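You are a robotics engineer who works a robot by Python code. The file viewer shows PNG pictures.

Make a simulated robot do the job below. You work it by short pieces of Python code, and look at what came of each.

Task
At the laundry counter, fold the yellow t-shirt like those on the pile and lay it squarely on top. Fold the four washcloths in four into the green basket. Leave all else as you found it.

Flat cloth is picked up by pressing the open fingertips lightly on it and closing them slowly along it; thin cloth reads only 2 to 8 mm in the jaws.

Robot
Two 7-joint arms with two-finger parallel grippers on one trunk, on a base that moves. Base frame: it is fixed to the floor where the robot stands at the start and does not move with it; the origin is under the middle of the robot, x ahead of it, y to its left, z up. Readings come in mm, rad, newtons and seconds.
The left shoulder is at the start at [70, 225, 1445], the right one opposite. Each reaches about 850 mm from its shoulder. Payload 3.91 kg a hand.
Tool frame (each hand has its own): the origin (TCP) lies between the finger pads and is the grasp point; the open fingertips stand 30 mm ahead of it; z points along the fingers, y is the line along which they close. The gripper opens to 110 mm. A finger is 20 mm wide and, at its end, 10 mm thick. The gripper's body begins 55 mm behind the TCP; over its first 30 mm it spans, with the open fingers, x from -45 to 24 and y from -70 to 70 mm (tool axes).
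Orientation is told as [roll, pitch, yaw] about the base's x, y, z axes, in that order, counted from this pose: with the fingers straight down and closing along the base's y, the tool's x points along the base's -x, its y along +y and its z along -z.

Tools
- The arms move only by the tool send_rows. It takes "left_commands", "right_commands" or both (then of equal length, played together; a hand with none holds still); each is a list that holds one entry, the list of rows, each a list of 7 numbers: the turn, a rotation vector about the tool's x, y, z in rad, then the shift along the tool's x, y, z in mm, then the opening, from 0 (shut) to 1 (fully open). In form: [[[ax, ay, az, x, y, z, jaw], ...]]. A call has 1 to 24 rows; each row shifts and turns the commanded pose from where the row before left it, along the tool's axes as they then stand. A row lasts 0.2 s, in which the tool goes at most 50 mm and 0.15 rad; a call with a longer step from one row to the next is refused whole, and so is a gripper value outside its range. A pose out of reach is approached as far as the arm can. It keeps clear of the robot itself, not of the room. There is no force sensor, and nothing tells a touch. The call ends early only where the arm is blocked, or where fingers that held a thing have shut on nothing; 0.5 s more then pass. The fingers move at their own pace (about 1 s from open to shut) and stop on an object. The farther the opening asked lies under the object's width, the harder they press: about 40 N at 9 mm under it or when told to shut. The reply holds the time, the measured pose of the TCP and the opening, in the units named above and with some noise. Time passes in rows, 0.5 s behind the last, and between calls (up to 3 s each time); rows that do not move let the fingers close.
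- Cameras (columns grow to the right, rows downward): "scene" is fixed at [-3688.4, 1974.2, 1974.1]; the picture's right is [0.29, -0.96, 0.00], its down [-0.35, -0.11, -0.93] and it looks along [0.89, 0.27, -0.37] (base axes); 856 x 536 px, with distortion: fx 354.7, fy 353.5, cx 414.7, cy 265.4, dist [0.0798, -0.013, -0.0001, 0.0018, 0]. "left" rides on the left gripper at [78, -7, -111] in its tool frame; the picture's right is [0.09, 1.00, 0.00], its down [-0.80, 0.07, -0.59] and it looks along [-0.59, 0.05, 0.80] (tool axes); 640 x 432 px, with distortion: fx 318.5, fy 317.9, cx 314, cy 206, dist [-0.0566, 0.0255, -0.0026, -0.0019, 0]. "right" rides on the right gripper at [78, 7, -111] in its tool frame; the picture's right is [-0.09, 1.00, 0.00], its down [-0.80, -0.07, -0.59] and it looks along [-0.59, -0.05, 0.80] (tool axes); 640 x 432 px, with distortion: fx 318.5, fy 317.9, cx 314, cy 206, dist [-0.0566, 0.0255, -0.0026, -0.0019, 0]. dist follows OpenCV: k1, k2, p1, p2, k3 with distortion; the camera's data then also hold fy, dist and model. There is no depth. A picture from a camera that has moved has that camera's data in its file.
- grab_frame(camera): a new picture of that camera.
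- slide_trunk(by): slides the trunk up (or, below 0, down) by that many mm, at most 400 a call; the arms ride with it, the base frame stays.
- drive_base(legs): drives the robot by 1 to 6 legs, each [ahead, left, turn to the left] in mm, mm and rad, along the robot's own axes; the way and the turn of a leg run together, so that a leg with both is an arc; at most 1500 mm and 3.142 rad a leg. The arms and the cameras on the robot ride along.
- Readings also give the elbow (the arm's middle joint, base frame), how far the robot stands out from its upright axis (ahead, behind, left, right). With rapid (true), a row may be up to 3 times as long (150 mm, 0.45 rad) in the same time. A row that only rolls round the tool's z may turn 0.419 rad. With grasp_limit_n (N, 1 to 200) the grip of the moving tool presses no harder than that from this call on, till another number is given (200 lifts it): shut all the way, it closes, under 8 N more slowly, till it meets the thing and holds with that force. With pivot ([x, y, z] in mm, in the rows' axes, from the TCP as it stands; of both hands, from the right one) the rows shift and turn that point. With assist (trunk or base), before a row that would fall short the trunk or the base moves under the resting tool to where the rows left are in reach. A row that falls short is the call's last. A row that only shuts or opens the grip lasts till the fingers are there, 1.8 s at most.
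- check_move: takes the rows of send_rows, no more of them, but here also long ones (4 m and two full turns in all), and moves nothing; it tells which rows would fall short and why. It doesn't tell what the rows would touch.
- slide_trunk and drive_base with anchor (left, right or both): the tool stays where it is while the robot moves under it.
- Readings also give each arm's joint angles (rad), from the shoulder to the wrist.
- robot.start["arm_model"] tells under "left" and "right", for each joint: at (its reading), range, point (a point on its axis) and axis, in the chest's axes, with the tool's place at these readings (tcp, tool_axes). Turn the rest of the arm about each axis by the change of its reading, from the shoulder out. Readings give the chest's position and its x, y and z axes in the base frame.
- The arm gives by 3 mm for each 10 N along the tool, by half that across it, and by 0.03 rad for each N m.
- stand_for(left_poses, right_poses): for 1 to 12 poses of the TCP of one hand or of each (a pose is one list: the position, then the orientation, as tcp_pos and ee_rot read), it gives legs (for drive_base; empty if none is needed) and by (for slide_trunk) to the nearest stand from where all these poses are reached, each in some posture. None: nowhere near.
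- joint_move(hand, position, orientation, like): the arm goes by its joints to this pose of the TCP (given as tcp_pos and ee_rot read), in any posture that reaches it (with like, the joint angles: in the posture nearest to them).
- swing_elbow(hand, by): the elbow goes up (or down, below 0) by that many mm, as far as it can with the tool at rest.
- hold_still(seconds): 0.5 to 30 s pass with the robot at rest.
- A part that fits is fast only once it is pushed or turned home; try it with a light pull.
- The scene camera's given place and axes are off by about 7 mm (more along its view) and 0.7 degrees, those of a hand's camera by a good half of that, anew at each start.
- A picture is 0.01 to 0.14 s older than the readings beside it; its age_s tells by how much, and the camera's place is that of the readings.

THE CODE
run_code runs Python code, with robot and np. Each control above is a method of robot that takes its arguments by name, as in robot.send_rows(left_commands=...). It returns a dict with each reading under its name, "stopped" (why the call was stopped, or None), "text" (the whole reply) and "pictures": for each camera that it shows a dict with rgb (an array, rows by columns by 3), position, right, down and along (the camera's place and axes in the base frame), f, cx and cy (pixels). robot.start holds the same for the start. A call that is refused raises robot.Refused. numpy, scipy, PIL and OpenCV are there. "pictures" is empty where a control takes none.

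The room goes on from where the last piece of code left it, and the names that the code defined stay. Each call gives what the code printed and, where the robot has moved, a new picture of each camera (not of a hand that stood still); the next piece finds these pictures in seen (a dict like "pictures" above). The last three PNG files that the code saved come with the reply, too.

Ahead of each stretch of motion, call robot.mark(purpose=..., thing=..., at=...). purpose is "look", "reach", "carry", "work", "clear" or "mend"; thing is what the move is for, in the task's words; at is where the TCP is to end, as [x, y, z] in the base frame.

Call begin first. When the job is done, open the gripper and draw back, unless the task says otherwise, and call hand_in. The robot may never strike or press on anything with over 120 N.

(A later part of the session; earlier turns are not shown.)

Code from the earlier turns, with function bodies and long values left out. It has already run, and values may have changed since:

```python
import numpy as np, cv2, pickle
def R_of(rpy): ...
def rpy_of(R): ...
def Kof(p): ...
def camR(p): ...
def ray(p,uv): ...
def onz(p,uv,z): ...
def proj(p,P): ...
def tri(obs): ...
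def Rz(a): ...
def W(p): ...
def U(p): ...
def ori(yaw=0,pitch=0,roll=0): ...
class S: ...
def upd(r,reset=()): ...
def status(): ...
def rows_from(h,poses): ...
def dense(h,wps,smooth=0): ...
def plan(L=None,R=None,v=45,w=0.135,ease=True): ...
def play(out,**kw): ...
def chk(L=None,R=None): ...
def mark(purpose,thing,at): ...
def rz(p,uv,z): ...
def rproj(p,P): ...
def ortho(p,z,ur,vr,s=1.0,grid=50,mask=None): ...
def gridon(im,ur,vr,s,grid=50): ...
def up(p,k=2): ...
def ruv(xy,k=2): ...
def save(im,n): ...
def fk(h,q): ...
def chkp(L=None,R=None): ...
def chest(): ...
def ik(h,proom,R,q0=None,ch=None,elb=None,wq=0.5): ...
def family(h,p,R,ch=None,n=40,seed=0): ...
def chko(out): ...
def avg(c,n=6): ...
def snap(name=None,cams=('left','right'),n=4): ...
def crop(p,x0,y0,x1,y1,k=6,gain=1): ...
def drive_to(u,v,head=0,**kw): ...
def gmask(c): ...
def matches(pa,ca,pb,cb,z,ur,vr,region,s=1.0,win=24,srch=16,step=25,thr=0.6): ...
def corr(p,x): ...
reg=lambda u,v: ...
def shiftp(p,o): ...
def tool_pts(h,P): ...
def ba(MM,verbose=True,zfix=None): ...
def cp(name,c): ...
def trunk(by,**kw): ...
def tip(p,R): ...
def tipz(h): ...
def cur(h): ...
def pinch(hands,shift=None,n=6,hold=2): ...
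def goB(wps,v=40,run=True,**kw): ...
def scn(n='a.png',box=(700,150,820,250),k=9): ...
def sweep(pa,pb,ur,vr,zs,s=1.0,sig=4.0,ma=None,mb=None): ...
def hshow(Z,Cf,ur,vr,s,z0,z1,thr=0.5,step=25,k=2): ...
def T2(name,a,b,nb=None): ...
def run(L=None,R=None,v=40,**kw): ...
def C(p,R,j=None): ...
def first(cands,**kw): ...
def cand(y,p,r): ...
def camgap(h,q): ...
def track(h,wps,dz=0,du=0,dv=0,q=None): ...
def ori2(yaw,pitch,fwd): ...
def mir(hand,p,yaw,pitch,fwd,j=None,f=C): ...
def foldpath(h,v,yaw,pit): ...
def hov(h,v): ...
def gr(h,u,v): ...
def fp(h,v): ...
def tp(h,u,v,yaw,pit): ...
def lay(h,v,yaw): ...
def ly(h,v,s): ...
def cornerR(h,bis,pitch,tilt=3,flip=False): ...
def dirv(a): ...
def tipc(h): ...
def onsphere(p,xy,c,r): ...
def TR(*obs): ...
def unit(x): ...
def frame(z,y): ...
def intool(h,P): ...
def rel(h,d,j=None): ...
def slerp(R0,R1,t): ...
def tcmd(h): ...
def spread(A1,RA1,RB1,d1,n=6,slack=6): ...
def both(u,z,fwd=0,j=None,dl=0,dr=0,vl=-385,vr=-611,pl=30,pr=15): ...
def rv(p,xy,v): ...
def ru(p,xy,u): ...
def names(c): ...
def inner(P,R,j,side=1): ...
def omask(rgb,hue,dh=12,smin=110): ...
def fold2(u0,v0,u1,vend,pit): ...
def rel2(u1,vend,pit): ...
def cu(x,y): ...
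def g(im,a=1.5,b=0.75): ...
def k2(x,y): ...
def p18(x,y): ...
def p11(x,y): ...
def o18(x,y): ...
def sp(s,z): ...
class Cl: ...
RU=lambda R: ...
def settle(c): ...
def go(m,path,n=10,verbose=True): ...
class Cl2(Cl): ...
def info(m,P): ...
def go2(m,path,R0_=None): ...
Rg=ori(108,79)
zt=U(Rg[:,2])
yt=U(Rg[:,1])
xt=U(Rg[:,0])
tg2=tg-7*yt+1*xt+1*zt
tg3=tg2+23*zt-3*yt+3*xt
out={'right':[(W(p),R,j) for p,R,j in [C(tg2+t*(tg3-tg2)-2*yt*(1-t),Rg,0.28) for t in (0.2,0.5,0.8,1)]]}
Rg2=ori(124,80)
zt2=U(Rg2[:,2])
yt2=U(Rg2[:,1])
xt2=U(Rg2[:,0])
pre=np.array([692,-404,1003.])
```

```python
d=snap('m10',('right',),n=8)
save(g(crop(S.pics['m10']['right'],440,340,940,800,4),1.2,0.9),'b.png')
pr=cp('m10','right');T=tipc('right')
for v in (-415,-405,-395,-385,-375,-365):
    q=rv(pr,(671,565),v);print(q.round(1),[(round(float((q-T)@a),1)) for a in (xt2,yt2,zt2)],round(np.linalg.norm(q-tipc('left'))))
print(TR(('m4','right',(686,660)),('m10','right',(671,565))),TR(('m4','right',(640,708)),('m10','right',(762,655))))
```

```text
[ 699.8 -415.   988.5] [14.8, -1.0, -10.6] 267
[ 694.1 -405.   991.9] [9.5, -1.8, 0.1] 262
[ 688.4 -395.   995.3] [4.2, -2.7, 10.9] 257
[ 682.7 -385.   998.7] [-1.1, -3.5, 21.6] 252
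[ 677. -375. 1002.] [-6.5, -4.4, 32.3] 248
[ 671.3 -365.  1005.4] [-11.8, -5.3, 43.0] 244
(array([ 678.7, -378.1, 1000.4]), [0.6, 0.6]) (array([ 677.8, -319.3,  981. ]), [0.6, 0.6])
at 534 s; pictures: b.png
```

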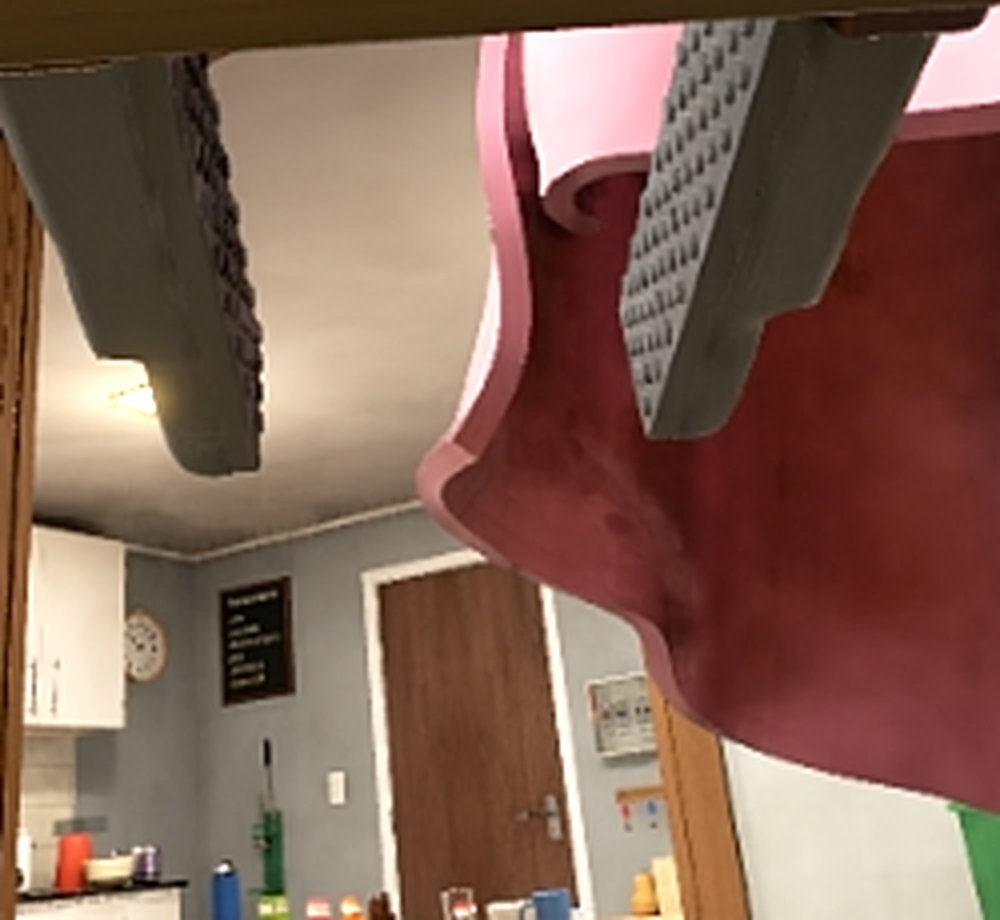

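```python
tg4=pre+48*zt2-4*yt2-8*xt2;print(tg4)
mark('reach','pink washcloth',tg4-30*zt2)
print(run(None,[C(pre+20*zt2-3*yt2-4*xt2,Rg2,0.38),C(tg4,Rg2,0.34)],v=13))
status()
d=snap('m11',('right',))
save(g(crop(S.pics['m11']['right'],440,340,940,800,4),1.2,0.9),'b.png')
```

```text
[ 668.10584734 -361.42229529 1002.5433495 ]
True
left room [ 698.1 -345.8 1270.7] err [-0.3  0.5 -0.3] rot err 0.007 grip 2.8 elb [ 514. -182. 1684.] q [ 2.54 -0.08 -2.15  2.06 -1.    0.26  0.83]
right room [ 684.1 -387.2 1006.2] err [-0.5 -1.3 -1.6] rot err 0.005 grip 37.7 elb [ 589. -671. 1304.] q [ 1.09  0.33 -2.    0.88 -0.56  1.36  0.28]
base room [ 266. -368.] head 0.2 chest z 1444.5 t 535.8 stopped None
at 537 s; pictures: scene, right, b.png
```

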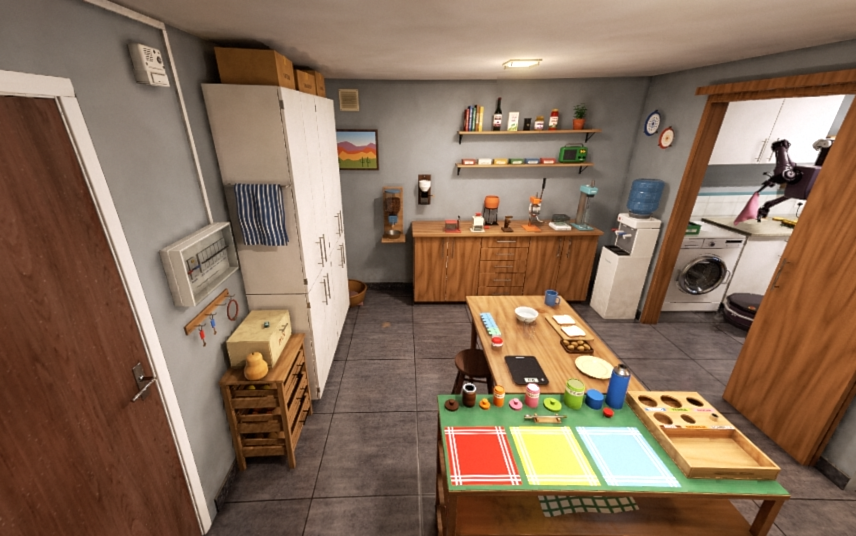

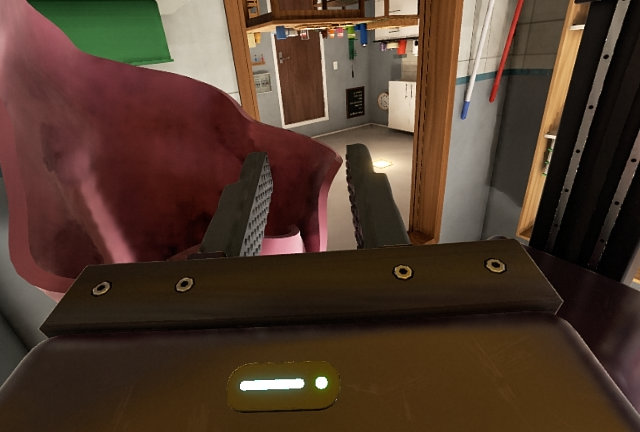

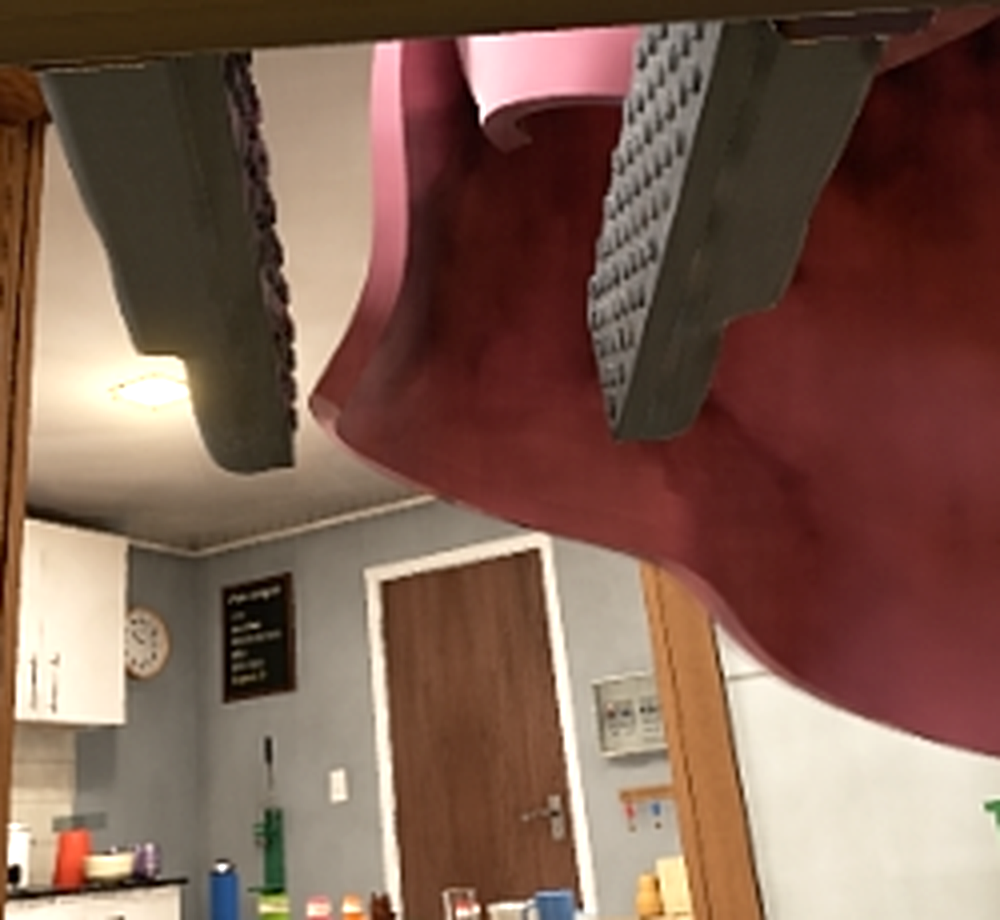

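```python
d=snap('m12',n=8)
save(g(up(S.pics['m12']['right']),1.2,0.9),'b.png')
save(g(crop(S.pics['m12']['left'],400,300,860,700,4),1.2,0.9),'a.png')
pr=cp('m12','right');T=tipc('right')
for v in (-390,-380,-370,-360,-350,-340):
    q=rv(pr,(601,545),v);print(q.round(1),[(round(float((q-T)@a),1)) for a in (xt2,yt2,zt2)],round(np.linalg.norm(q-tipc('left'))))
```

```text
[ 669.3 -390.   990.5] [14.3, 13.9, -21.4] 263
[ 662.  -380.   994.7] [8.1, 14.4, -9.9] 258
[ 654.6 -370.   998.8] [1.8, 14.9, 1.6] 254
[ 647.3 -360.  1003. ] [-4.5, 15.4, 13.1] 251
[ 640.  -350.  1007.2] [-10.7, 15.9, 24.5] 248
[ 632.6 -340.  1011.4] [-17.0, 16.3, 36.0] 246
at 537 s; pictures: b.png, a.png
```

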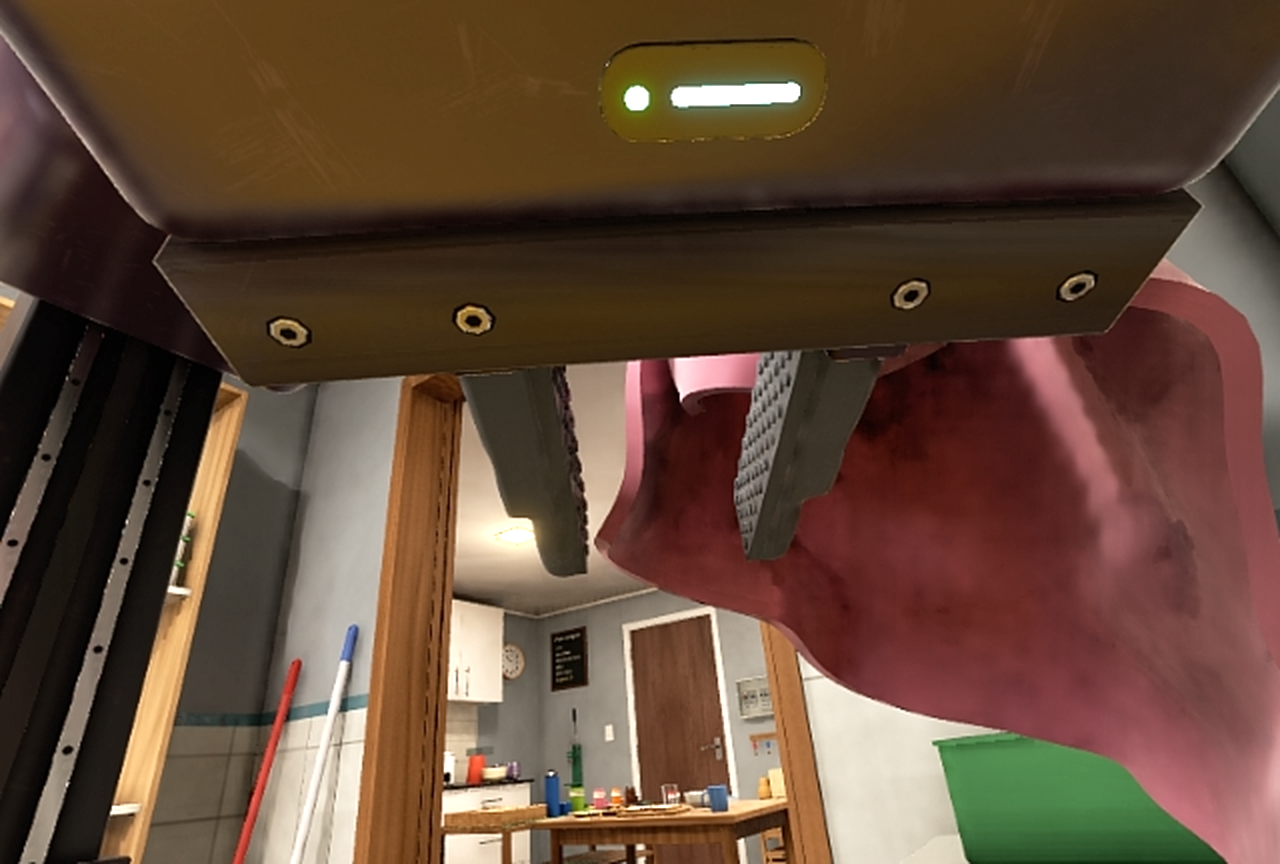

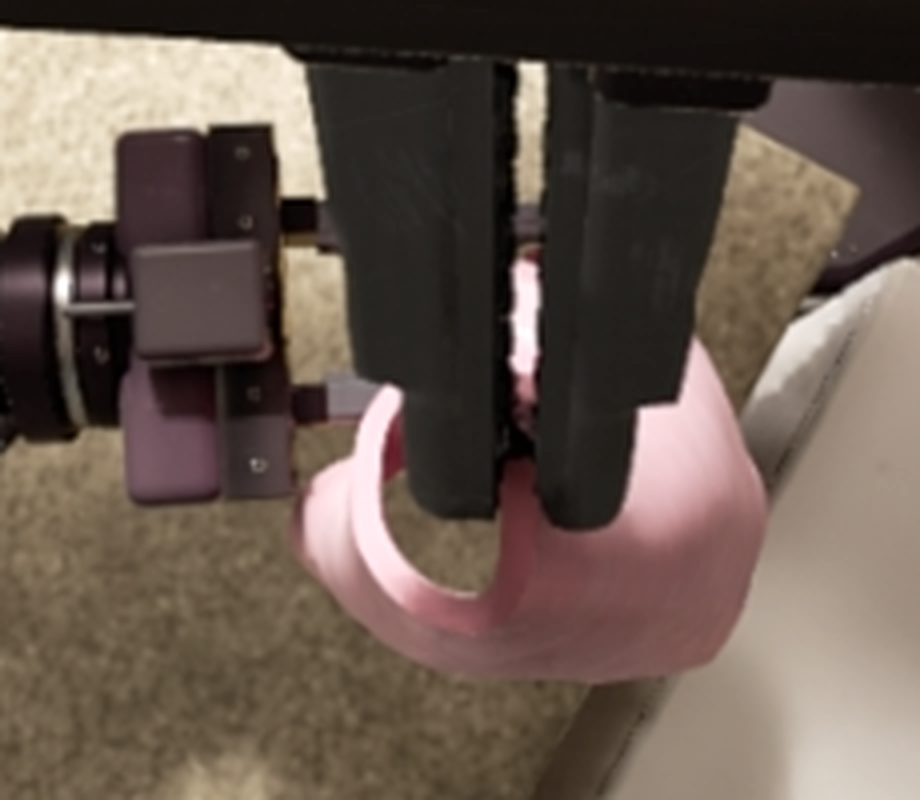

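```python
pl=cp('m12','left')
def prj(p,q):
    d=W(q)-np.array(p['position']);x=d@np.array(p['right'])/(d@np.array(p['along']));y=d@np.array(p['down'])/(d@np.array(p['along']))
    r2=x*x+y*y;k=1-0.0566*r2+0.0255*r2*r2
    return np.array([(639-(p['cx']+p['f']*x*k))*2+0.5,(431-(p['cy']+p['f']*y*k))*2+0.5])
for lab,q in [('Ltip top',T+19*yt2-10*xt2),('Ltip out',T+29*yt2-10*xt2),('L-30',T+19*yt2-10*xt2-30*zt2),('Rtip',T-19*yt2-10*xt2),('body R',T-85*zt2-70*yt2-20*xt2)]:
    print(lab,q.round(),((prj(pl,q)-[400,300])*2).round())
for v in (-390,-380,-370,-360): print(v,((prj(pl,rv(pr,(601,545),v))-[400,300])*2).round())
print(prj(pr,T+19*yt2+10*xt2),prj(pr,T-19*yt2+10*xt2))
save(g(crop(S.pics['m12']['left'],620,360,720,540,16),1.3,0.8),'a.png')
```

```text
Ltip top [ 651. -372. 1011.] [552. 231.]
Ltip out [ 643. -377. 1011.] [550. 200.]
L-30 [ 667. -396. 1016.] [456. 236.]
Rtip [ 682. -351. 1011.] [562. 353.]
body R [ 771. -390. 1035.] [289. 547.]
-390 [477. 264.]
-380 [514. 258.]
-370 [552. 251.]
-360 [591. 244.]
[584.75080529 573.51854377] [741.84337394 560.83517239]
at 537 s; pictures: a.png
```

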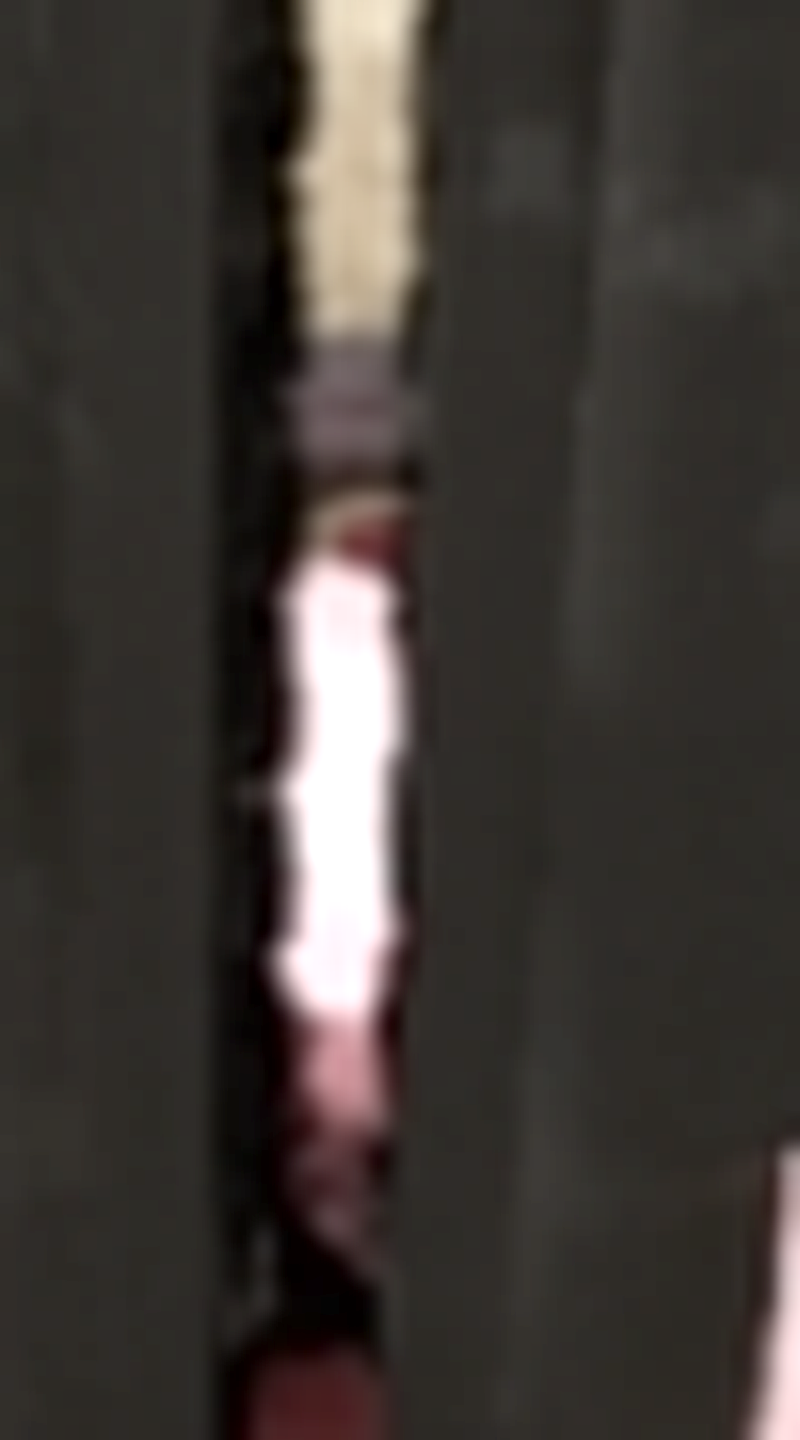

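```python
Rg3=ori(103,80);zt3=U(Rg3[:,2]);yt3=U(Rg3[:,1]);xt3=U(Rg3[:,0])
tg5=np.array([663,-358,1001.5])
mark('reach','pink washcloth',tg5-30*zt3)
out=plan(None,[C([665.5,-362,1002],ori(117,80),0.45),C(tg5,Rg3,0.45)],v=12,w=0.07);t=chko(out);print(len(out['right']),t)
if t.startswith('every'): play(out)
status()
```

```text
6 every row is in reach
left room [ 697.5 -346.4 1271. ] err [-0.9 -0.   0. ] rot err 0.006 grip 2.8 elb [ 514. -182. 1684.] q [ 2.54 -0.08 -2.16  2.06 -1.    0.26  0.83]
right room [ 669.3 -388.5 1005.9] err [-0.4 -1.7 -0.8] rot err 0.004 grip 49.7 elb [ 518. -757. 1272.] q [ 0.81  0.65 -1.58  1.27 -0.49  0.93  0.39]
base room [ 266. -368.] head 0.2 chest z 1444.5 t 538.7 stopped None
at 539 s; pictures: scene, right
```

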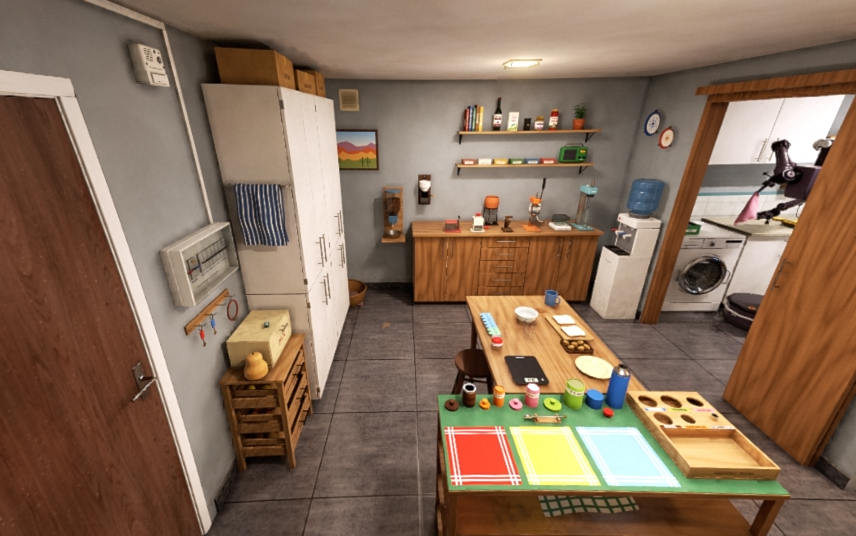

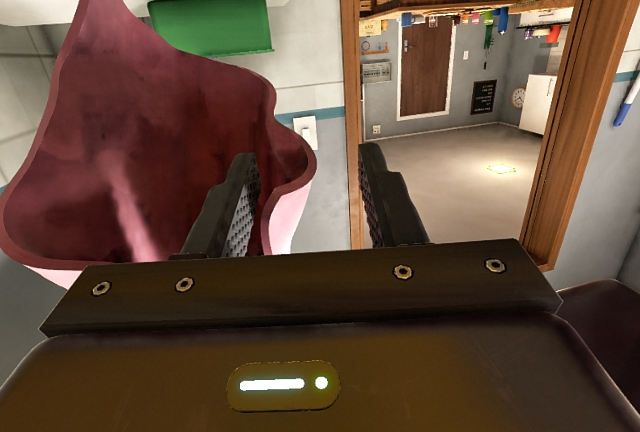

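```python
d=snap('m13',n=6)
save(g(up(S.pics['m13']['right']),1.2,0.9),'b.png')
save(g(crop(S.pics['m13']['left'],400,300,860,700,4),1.2,0.9),'a.png')
```

```text
at 544 s; pictures: b.png, a.png
```

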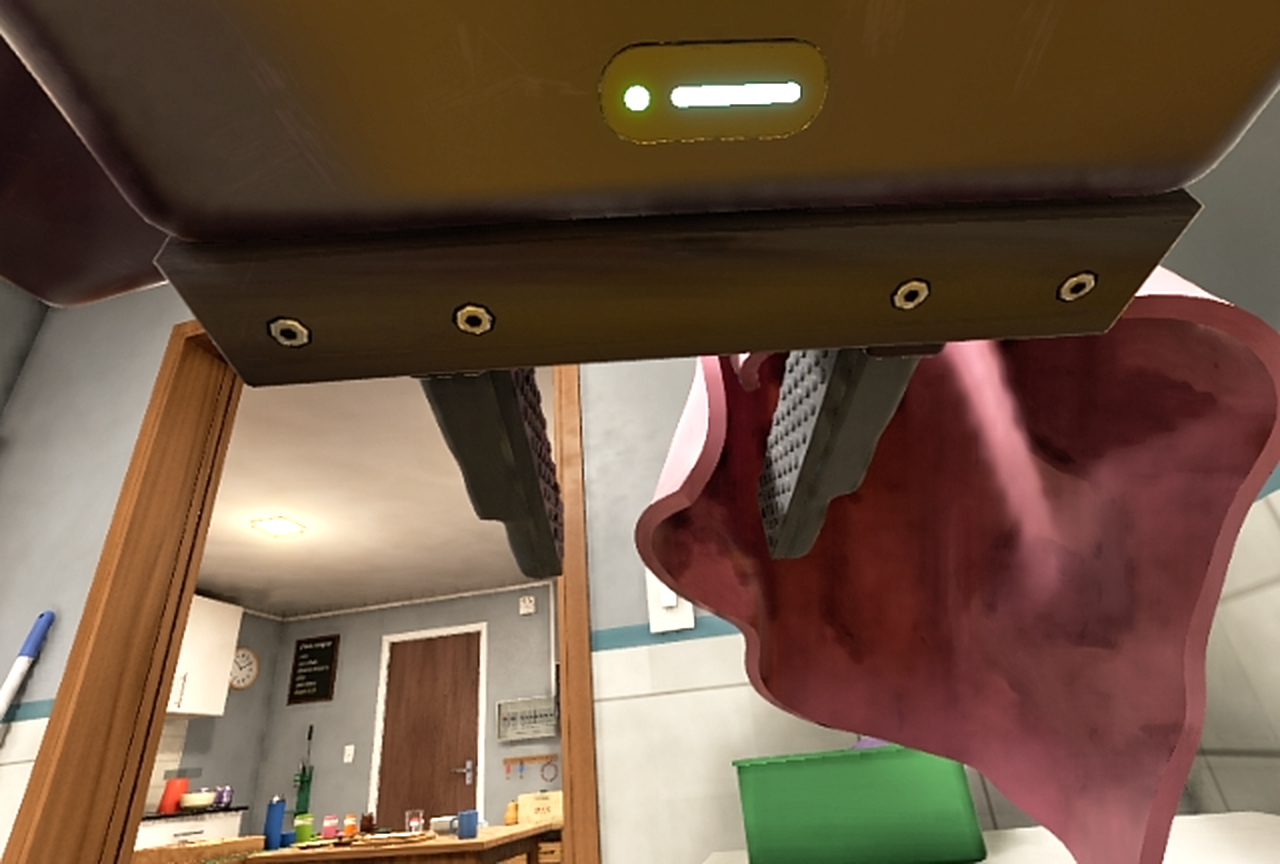

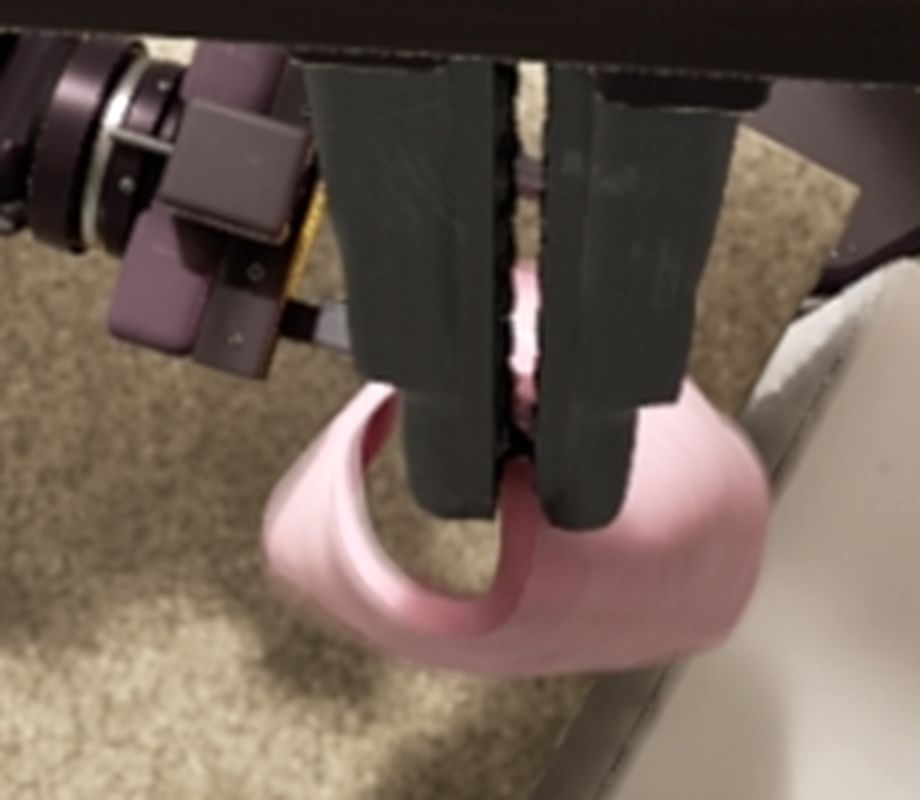

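```python
d=snap('m14',('right',),n=6)
save(g(crop(S.pics['m14']['right'],520,340,900,660,5),1.3,0.85),'b.png')
pr=cp('m14','right');T=tipc('right')
for v in (-400,-390,-380,-370,-360):
    q=rv(pr,(690,497),v);print(q.round(1),[(round(float((q-T)@a),1)) for a in (xt3,yt3,zt3)],round(np.linalg.norm(q-tipc('left'))))
print(TR(('m10','right',(671,565)),('m14','right',(690,497))))
```

```text
[ 675.6 -400.   991.5] [16.3, -3.7, -40.0] 263
[ 674.5 -390.   995.7] [10.5, -4.8, -30.8] 257
[ 673.3 -380.   999.8] [4.7, -5.9, -21.7] 251
[ 672.2 -370.  1003.9] [-1.1, -7.1, -12.6] 246
[ 671.  -360.  1008.1] [-6.9, -8.2, -3.4] 241
(array([ 671.7, -365.9, 1005.4]), [0.2, 0.2])
at 544 s; pictures: b.png
```

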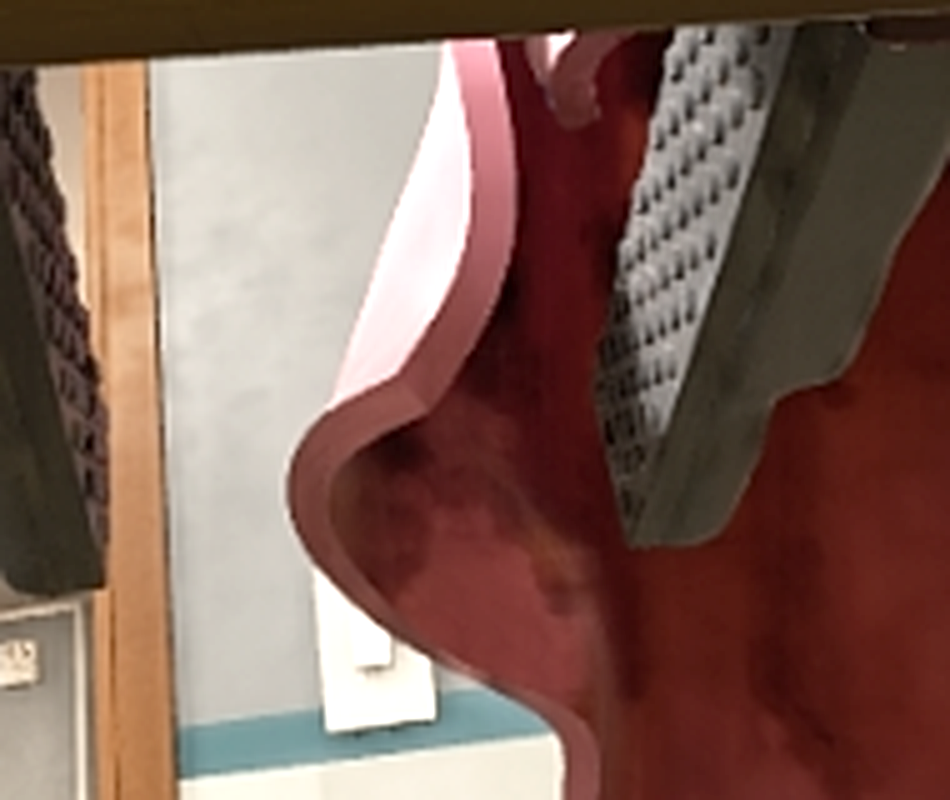

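```python
e=tg5+9*zt3-4*xt3-5*yt3
out={'right':[(W(p),R,j) for p,R,j in [C(tg5+0.6*(e-tg5),Rg3,0.36),C(e,Rg3,0.26),C(e,Rg3,0.16),C(e,Rg3,0.07),C(e,Rg3,0),C(e,Rg3,0),C(e,Rg3,0)]]}
play(out);status()
d=snap('m15',('right',))
save(g(crop(S.pics['m15']['right'],520,340,900,660,5),1.3,0.85),'b.png')
```

```text
left room [ 698.  -346.1 1270.7] err [-0.5  0.3 -0.3] rot err 0.007 grip 2.8 elb [ 513. -181. 1683.] q [ 2.54 -0.07 -2.15  2.06 -1.    0.27  0.82]
right room [ 672.3 -377.6 1007.7] err [-0.1 -1.2 -1.4] rot err 0.007 grip 3.1 elb [ 523. -753. 1273.] q [ 0.84  0.63 -1.61  1.28 -0.43  0.93  0.44]
base room [ 266. -368.] head 0.2 chest z 1443.1 t 546.4 stopped None
at 548 s; pictures: scene, right, b.png
```

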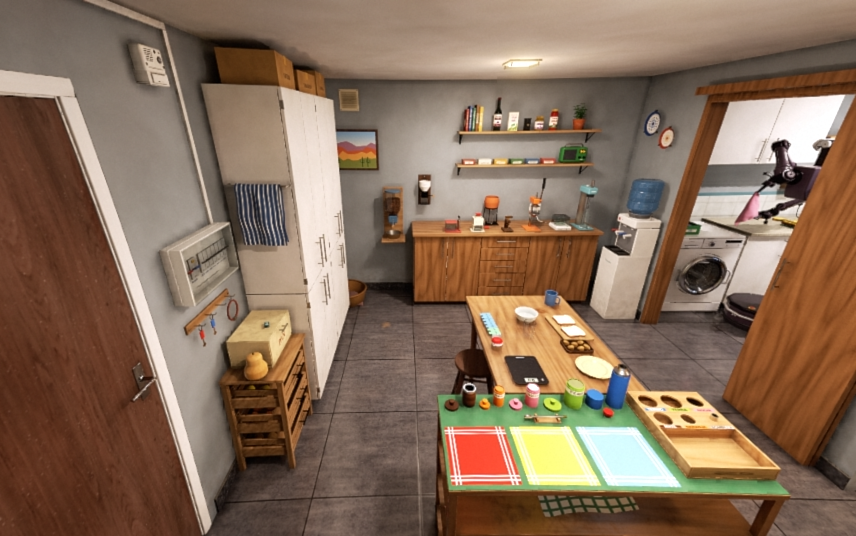

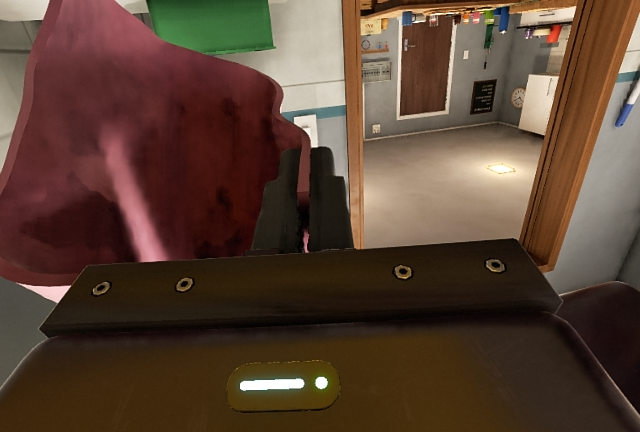

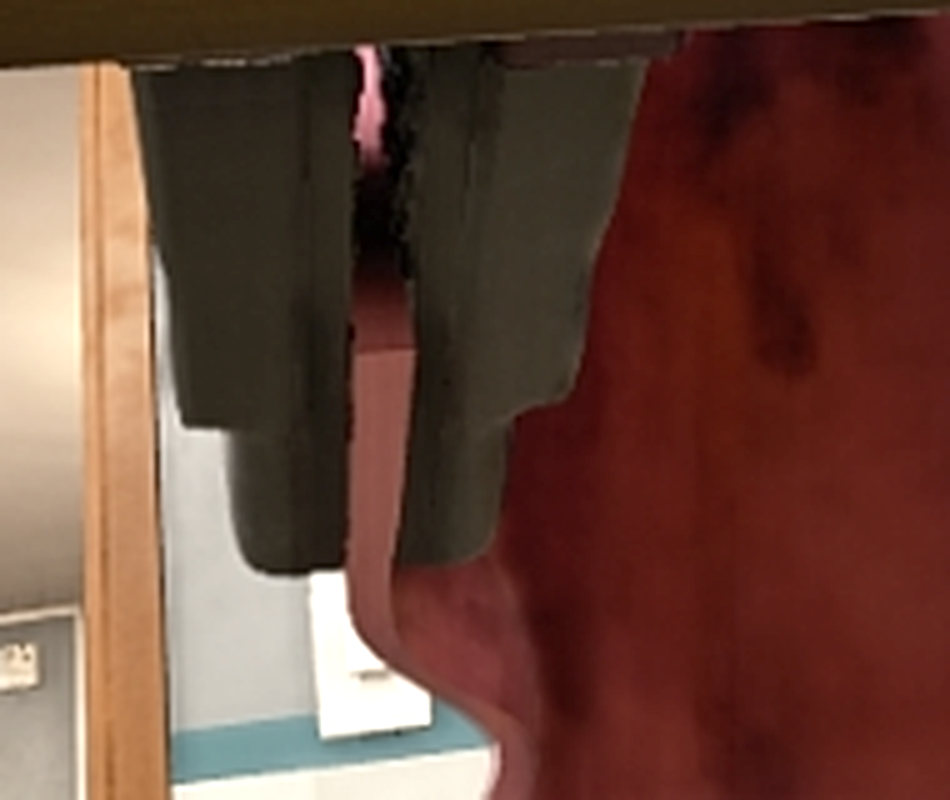

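```python
pr=cp('m15','right');T=tipc('right')
for v in (-395,-385,-375):
    q=rv(pr,(674,479),v);print([(round(float((q-T)@a),1)) for a in (xt3,yt3,zt3)])
L,R=spread([665,-324,1170],ori2(-89,30,0),ori2(90,13,0),230,slack=10)
R=[(p+np.array([0,0,-8*(k+1)/len(R)]),Rr_,j) for k,(p,Rr_,j) in enumerate(R)]
for a,b in zip(L,R): print(a[0].round(),b[0].round())
out=plan(L,R,v=28);print(len(out['left']),chko(out))
```

```text
[15.7, -0.5, -45.5]
[9.5, -1.4, -36.4]
[3.3, -2.2, -27.3]
[ 694. -342. 1260.] [ 667. -432. 1018.]
[ 690. -336. 1249.] [ 663. -480. 1039.]
[ 684. -329. 1237.] [ 662. -517. 1068.]
[ 679. -323. 1224.] [ 662. -544. 1105.]
[ 672. -316. 1210.] [ 663. -559. 1146.]
[ 665. -309. 1196.] [ 665. -561. 1191.]
13 every row is in reach
at 548 s; pictures: scene
```

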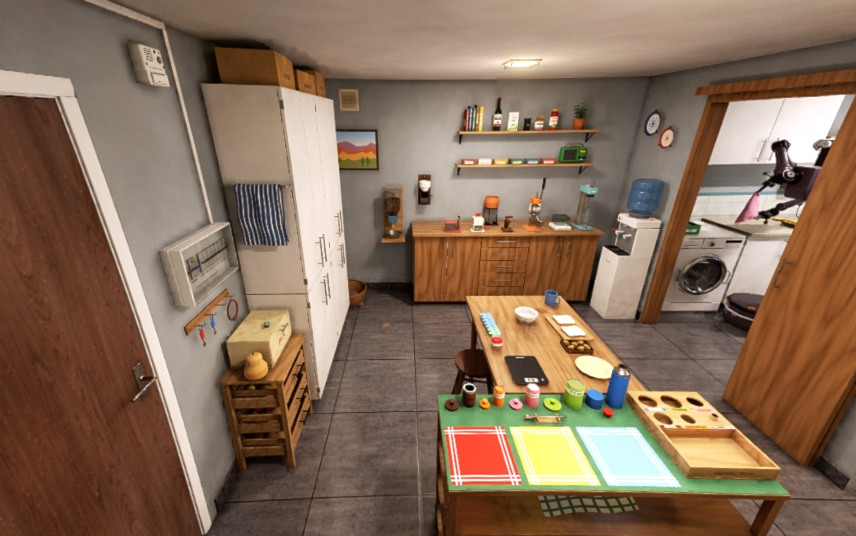

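```python
mark('work','pink washcloth',[665,-561,1191])
for k,dz in enumerate([6,16,24,24,14,0]):
    L[k]=(L[k][0]+[0,0,dz],L[k][1],L[k][2]);R[k]=(R[k][0]+[0,0,dz],R[k][1],R[k][2])
print(run(L,R,v=26));status()
```

```text
True
left room [ 664.3 -309.4 1195.3] err [-0.4 -0.4 -0.7] rot err 0.006 grip 2.8 elb [ 535.   63. 1534.] q [ 2.06  0.81 -2.2   2.18 -0.64  0.24  1.4 ]
right room [ 664.5 -559.6 1190.3] err [-0.5  1.1 -0.9] rot err 0.005 grip 3.1 elb [ 490. -850. 1447.] q [ 1.61  1.09 -1.58  2.14 -1.38  0.14  1.06]
base room [ 266. -368.] head 0.2 chest z 1441.9 t 551.8 stopped None
at 552 s; pictures: scene, right, left
```

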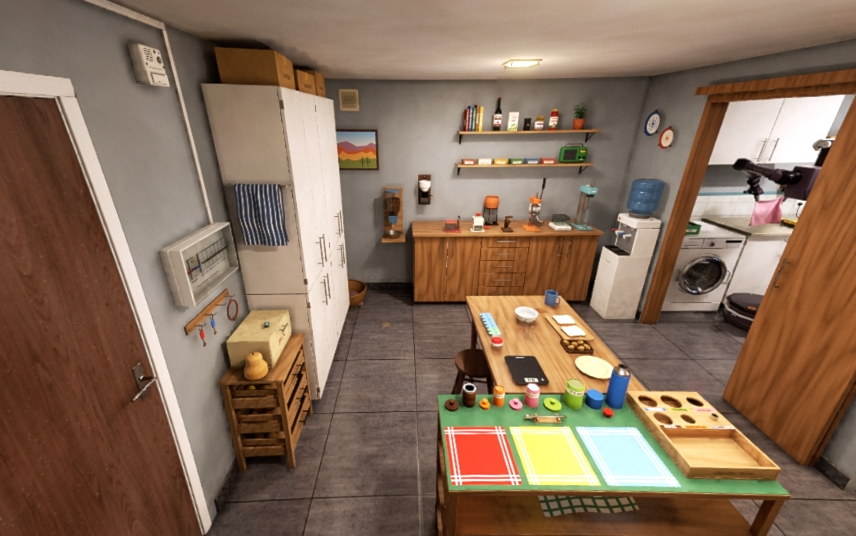

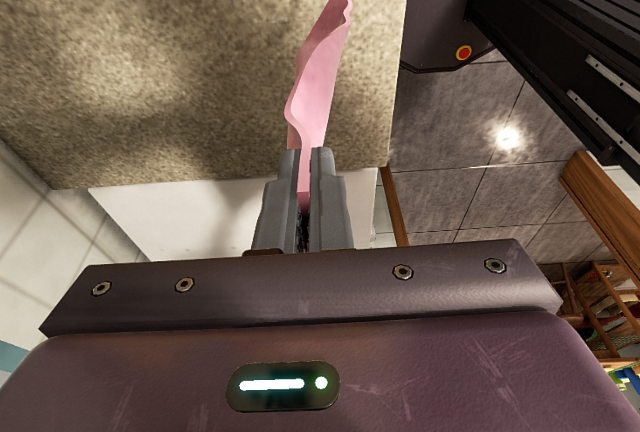

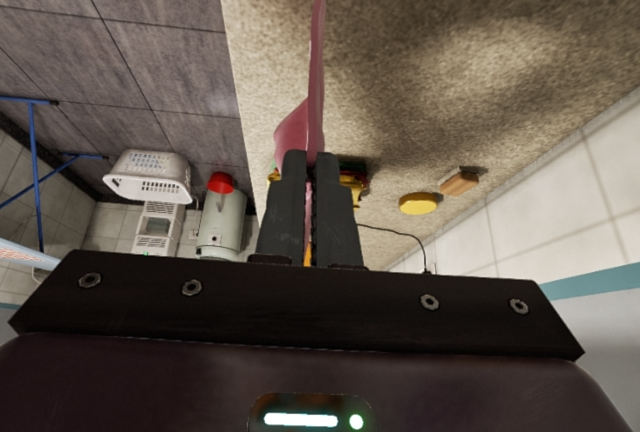

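```python
d=snap('n1',n=4)
save(up(S.pics['n1']['left']),'a.png');save(up(S.pics['n1']['right']),'b.png');scn('c.png')
```

```text
at 554 s; pictures: a.png, b.png, c.png
```

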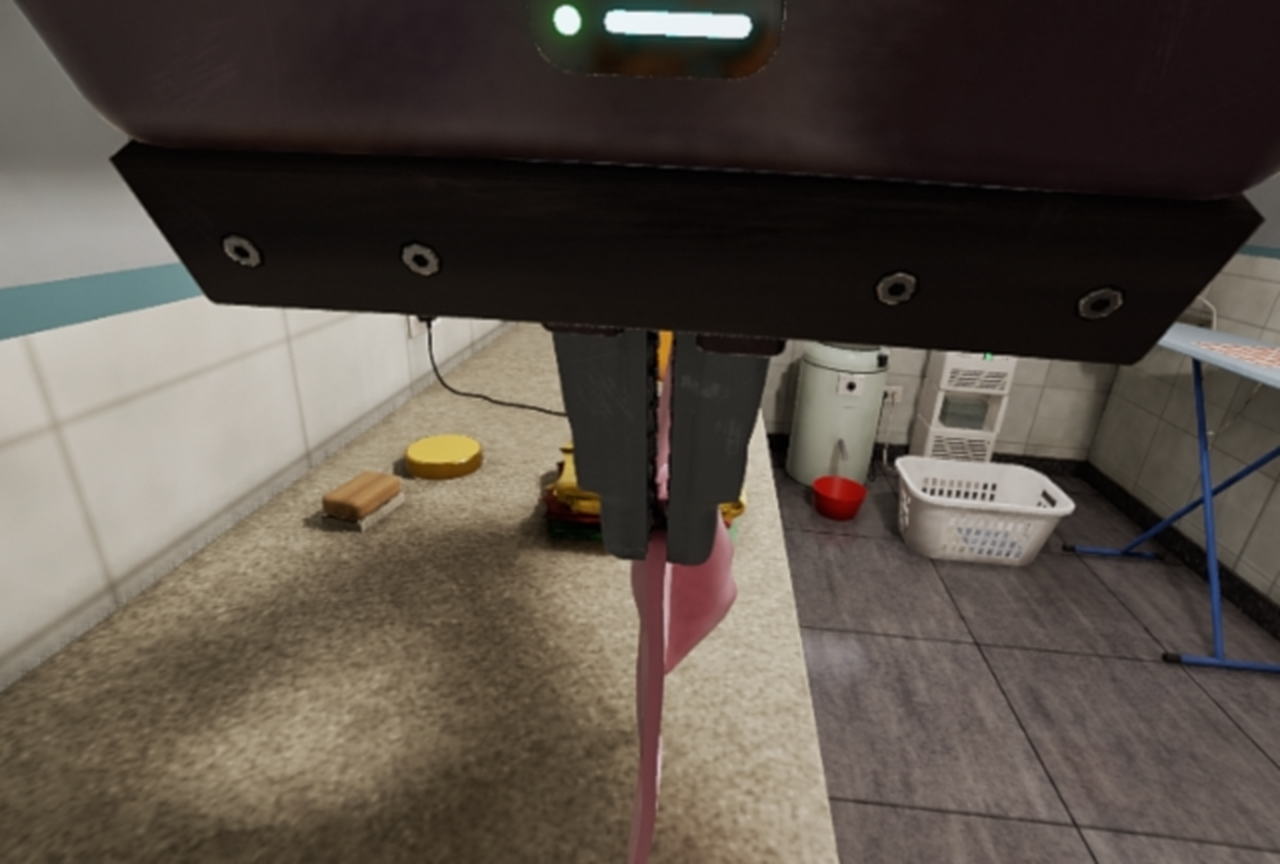

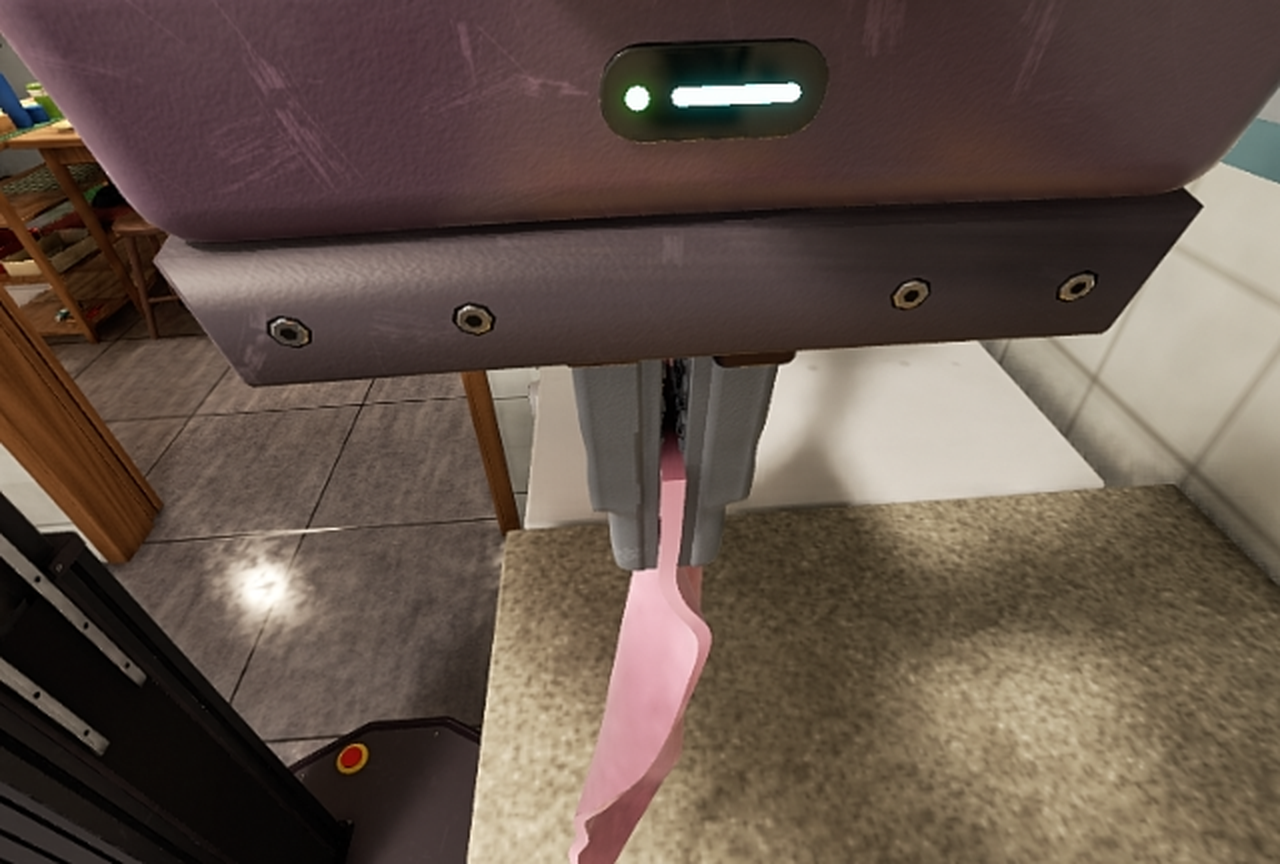

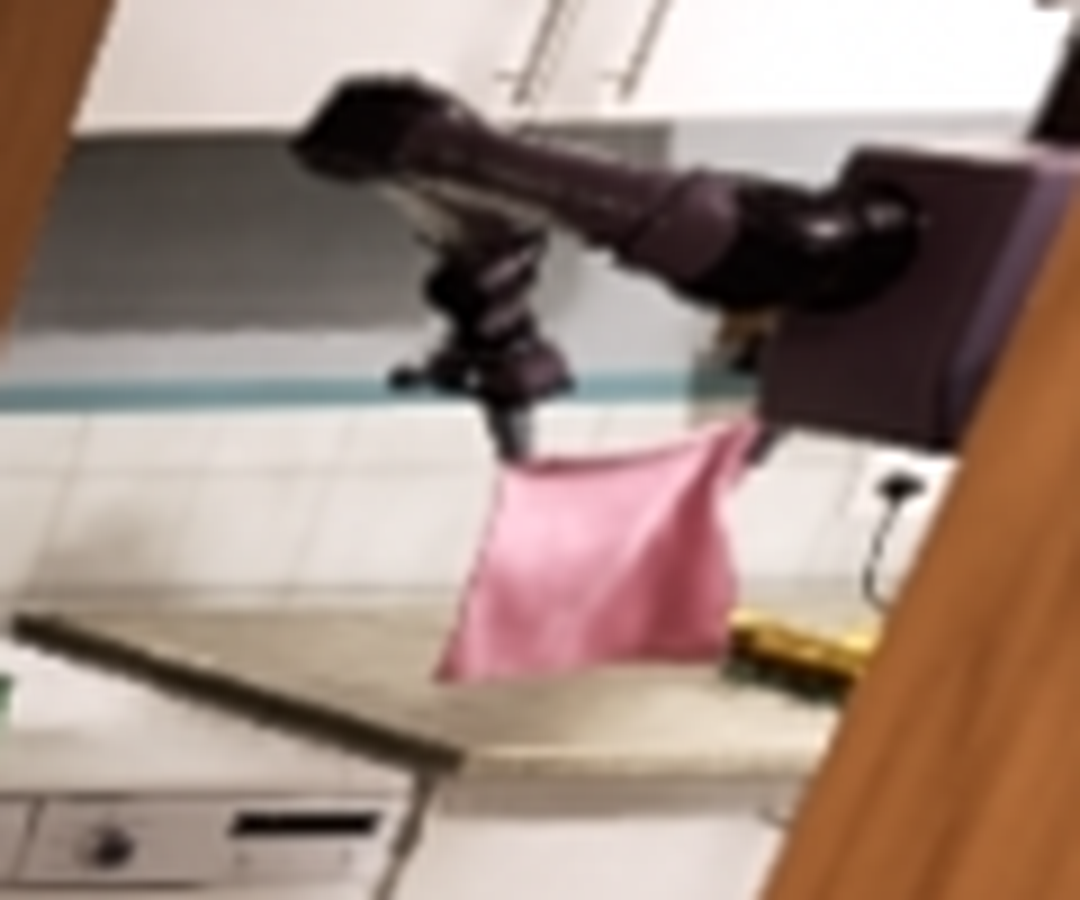

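```python
def both2(u,z,fwd=0,j=None,dl=0,dr=0,vl=-325,vr=-559,pl=30,pr=6,dz=0):
    return C([u+dl,vl,z],ori2(-89,pl,fwd),j),C([u+dr,vr,z+dz],ori2(90,pr,fwd),j)
mark('work','pink washcloth',[892,-562,1020])
pts=[both2(675,1142,0,dz=-16,pr=9,vr=-557),both2(735,1103,0,dz=-18),both2(805,1062,0,dz=-18,dr=-2),both2(865,1032,0,dz=-17,dr=-4),both2(892,1005,0,dz=-16,dr=-5)]
print(run([a for a,b in pts],[b for a,b in pts],v=26));status()
d=snap('n2',n=4)
save(up(S.pics['n2']['left']),'a.png');save(up(S.pics['n2']['right']),'b.png')
o=[ortho(cp('n2',c),883,(620,1000),(-640,-250),2,50) for c in ('left','right')]
save(np.hstack(o),'c.png')
```

```text
True
left room [ 891.7 -310.7 1030.9] err [-0.  -0.7 -0.1] rot err 0.006 grip 2.8 elb [ 629.  -87. 1410.] q [ 1.5   0.24 -2.24  0.91 -0.46  0.65  1.06]
right room [ 887.  -563.4 1018.7] err [ 0.  -1.2 -0.1] rot err 0.003 grip 3.1 elb [ 622. -668. 1396.] q [ 1.44  0.32 -2.    0.79 -1.07  0.31  0.57]
base room [ 266. -368.] head 0.2 chest z 1443.2 t 558.1 stopped None
at 558 s; pictures: scene, right, left, a.png, b.png, c.png
```

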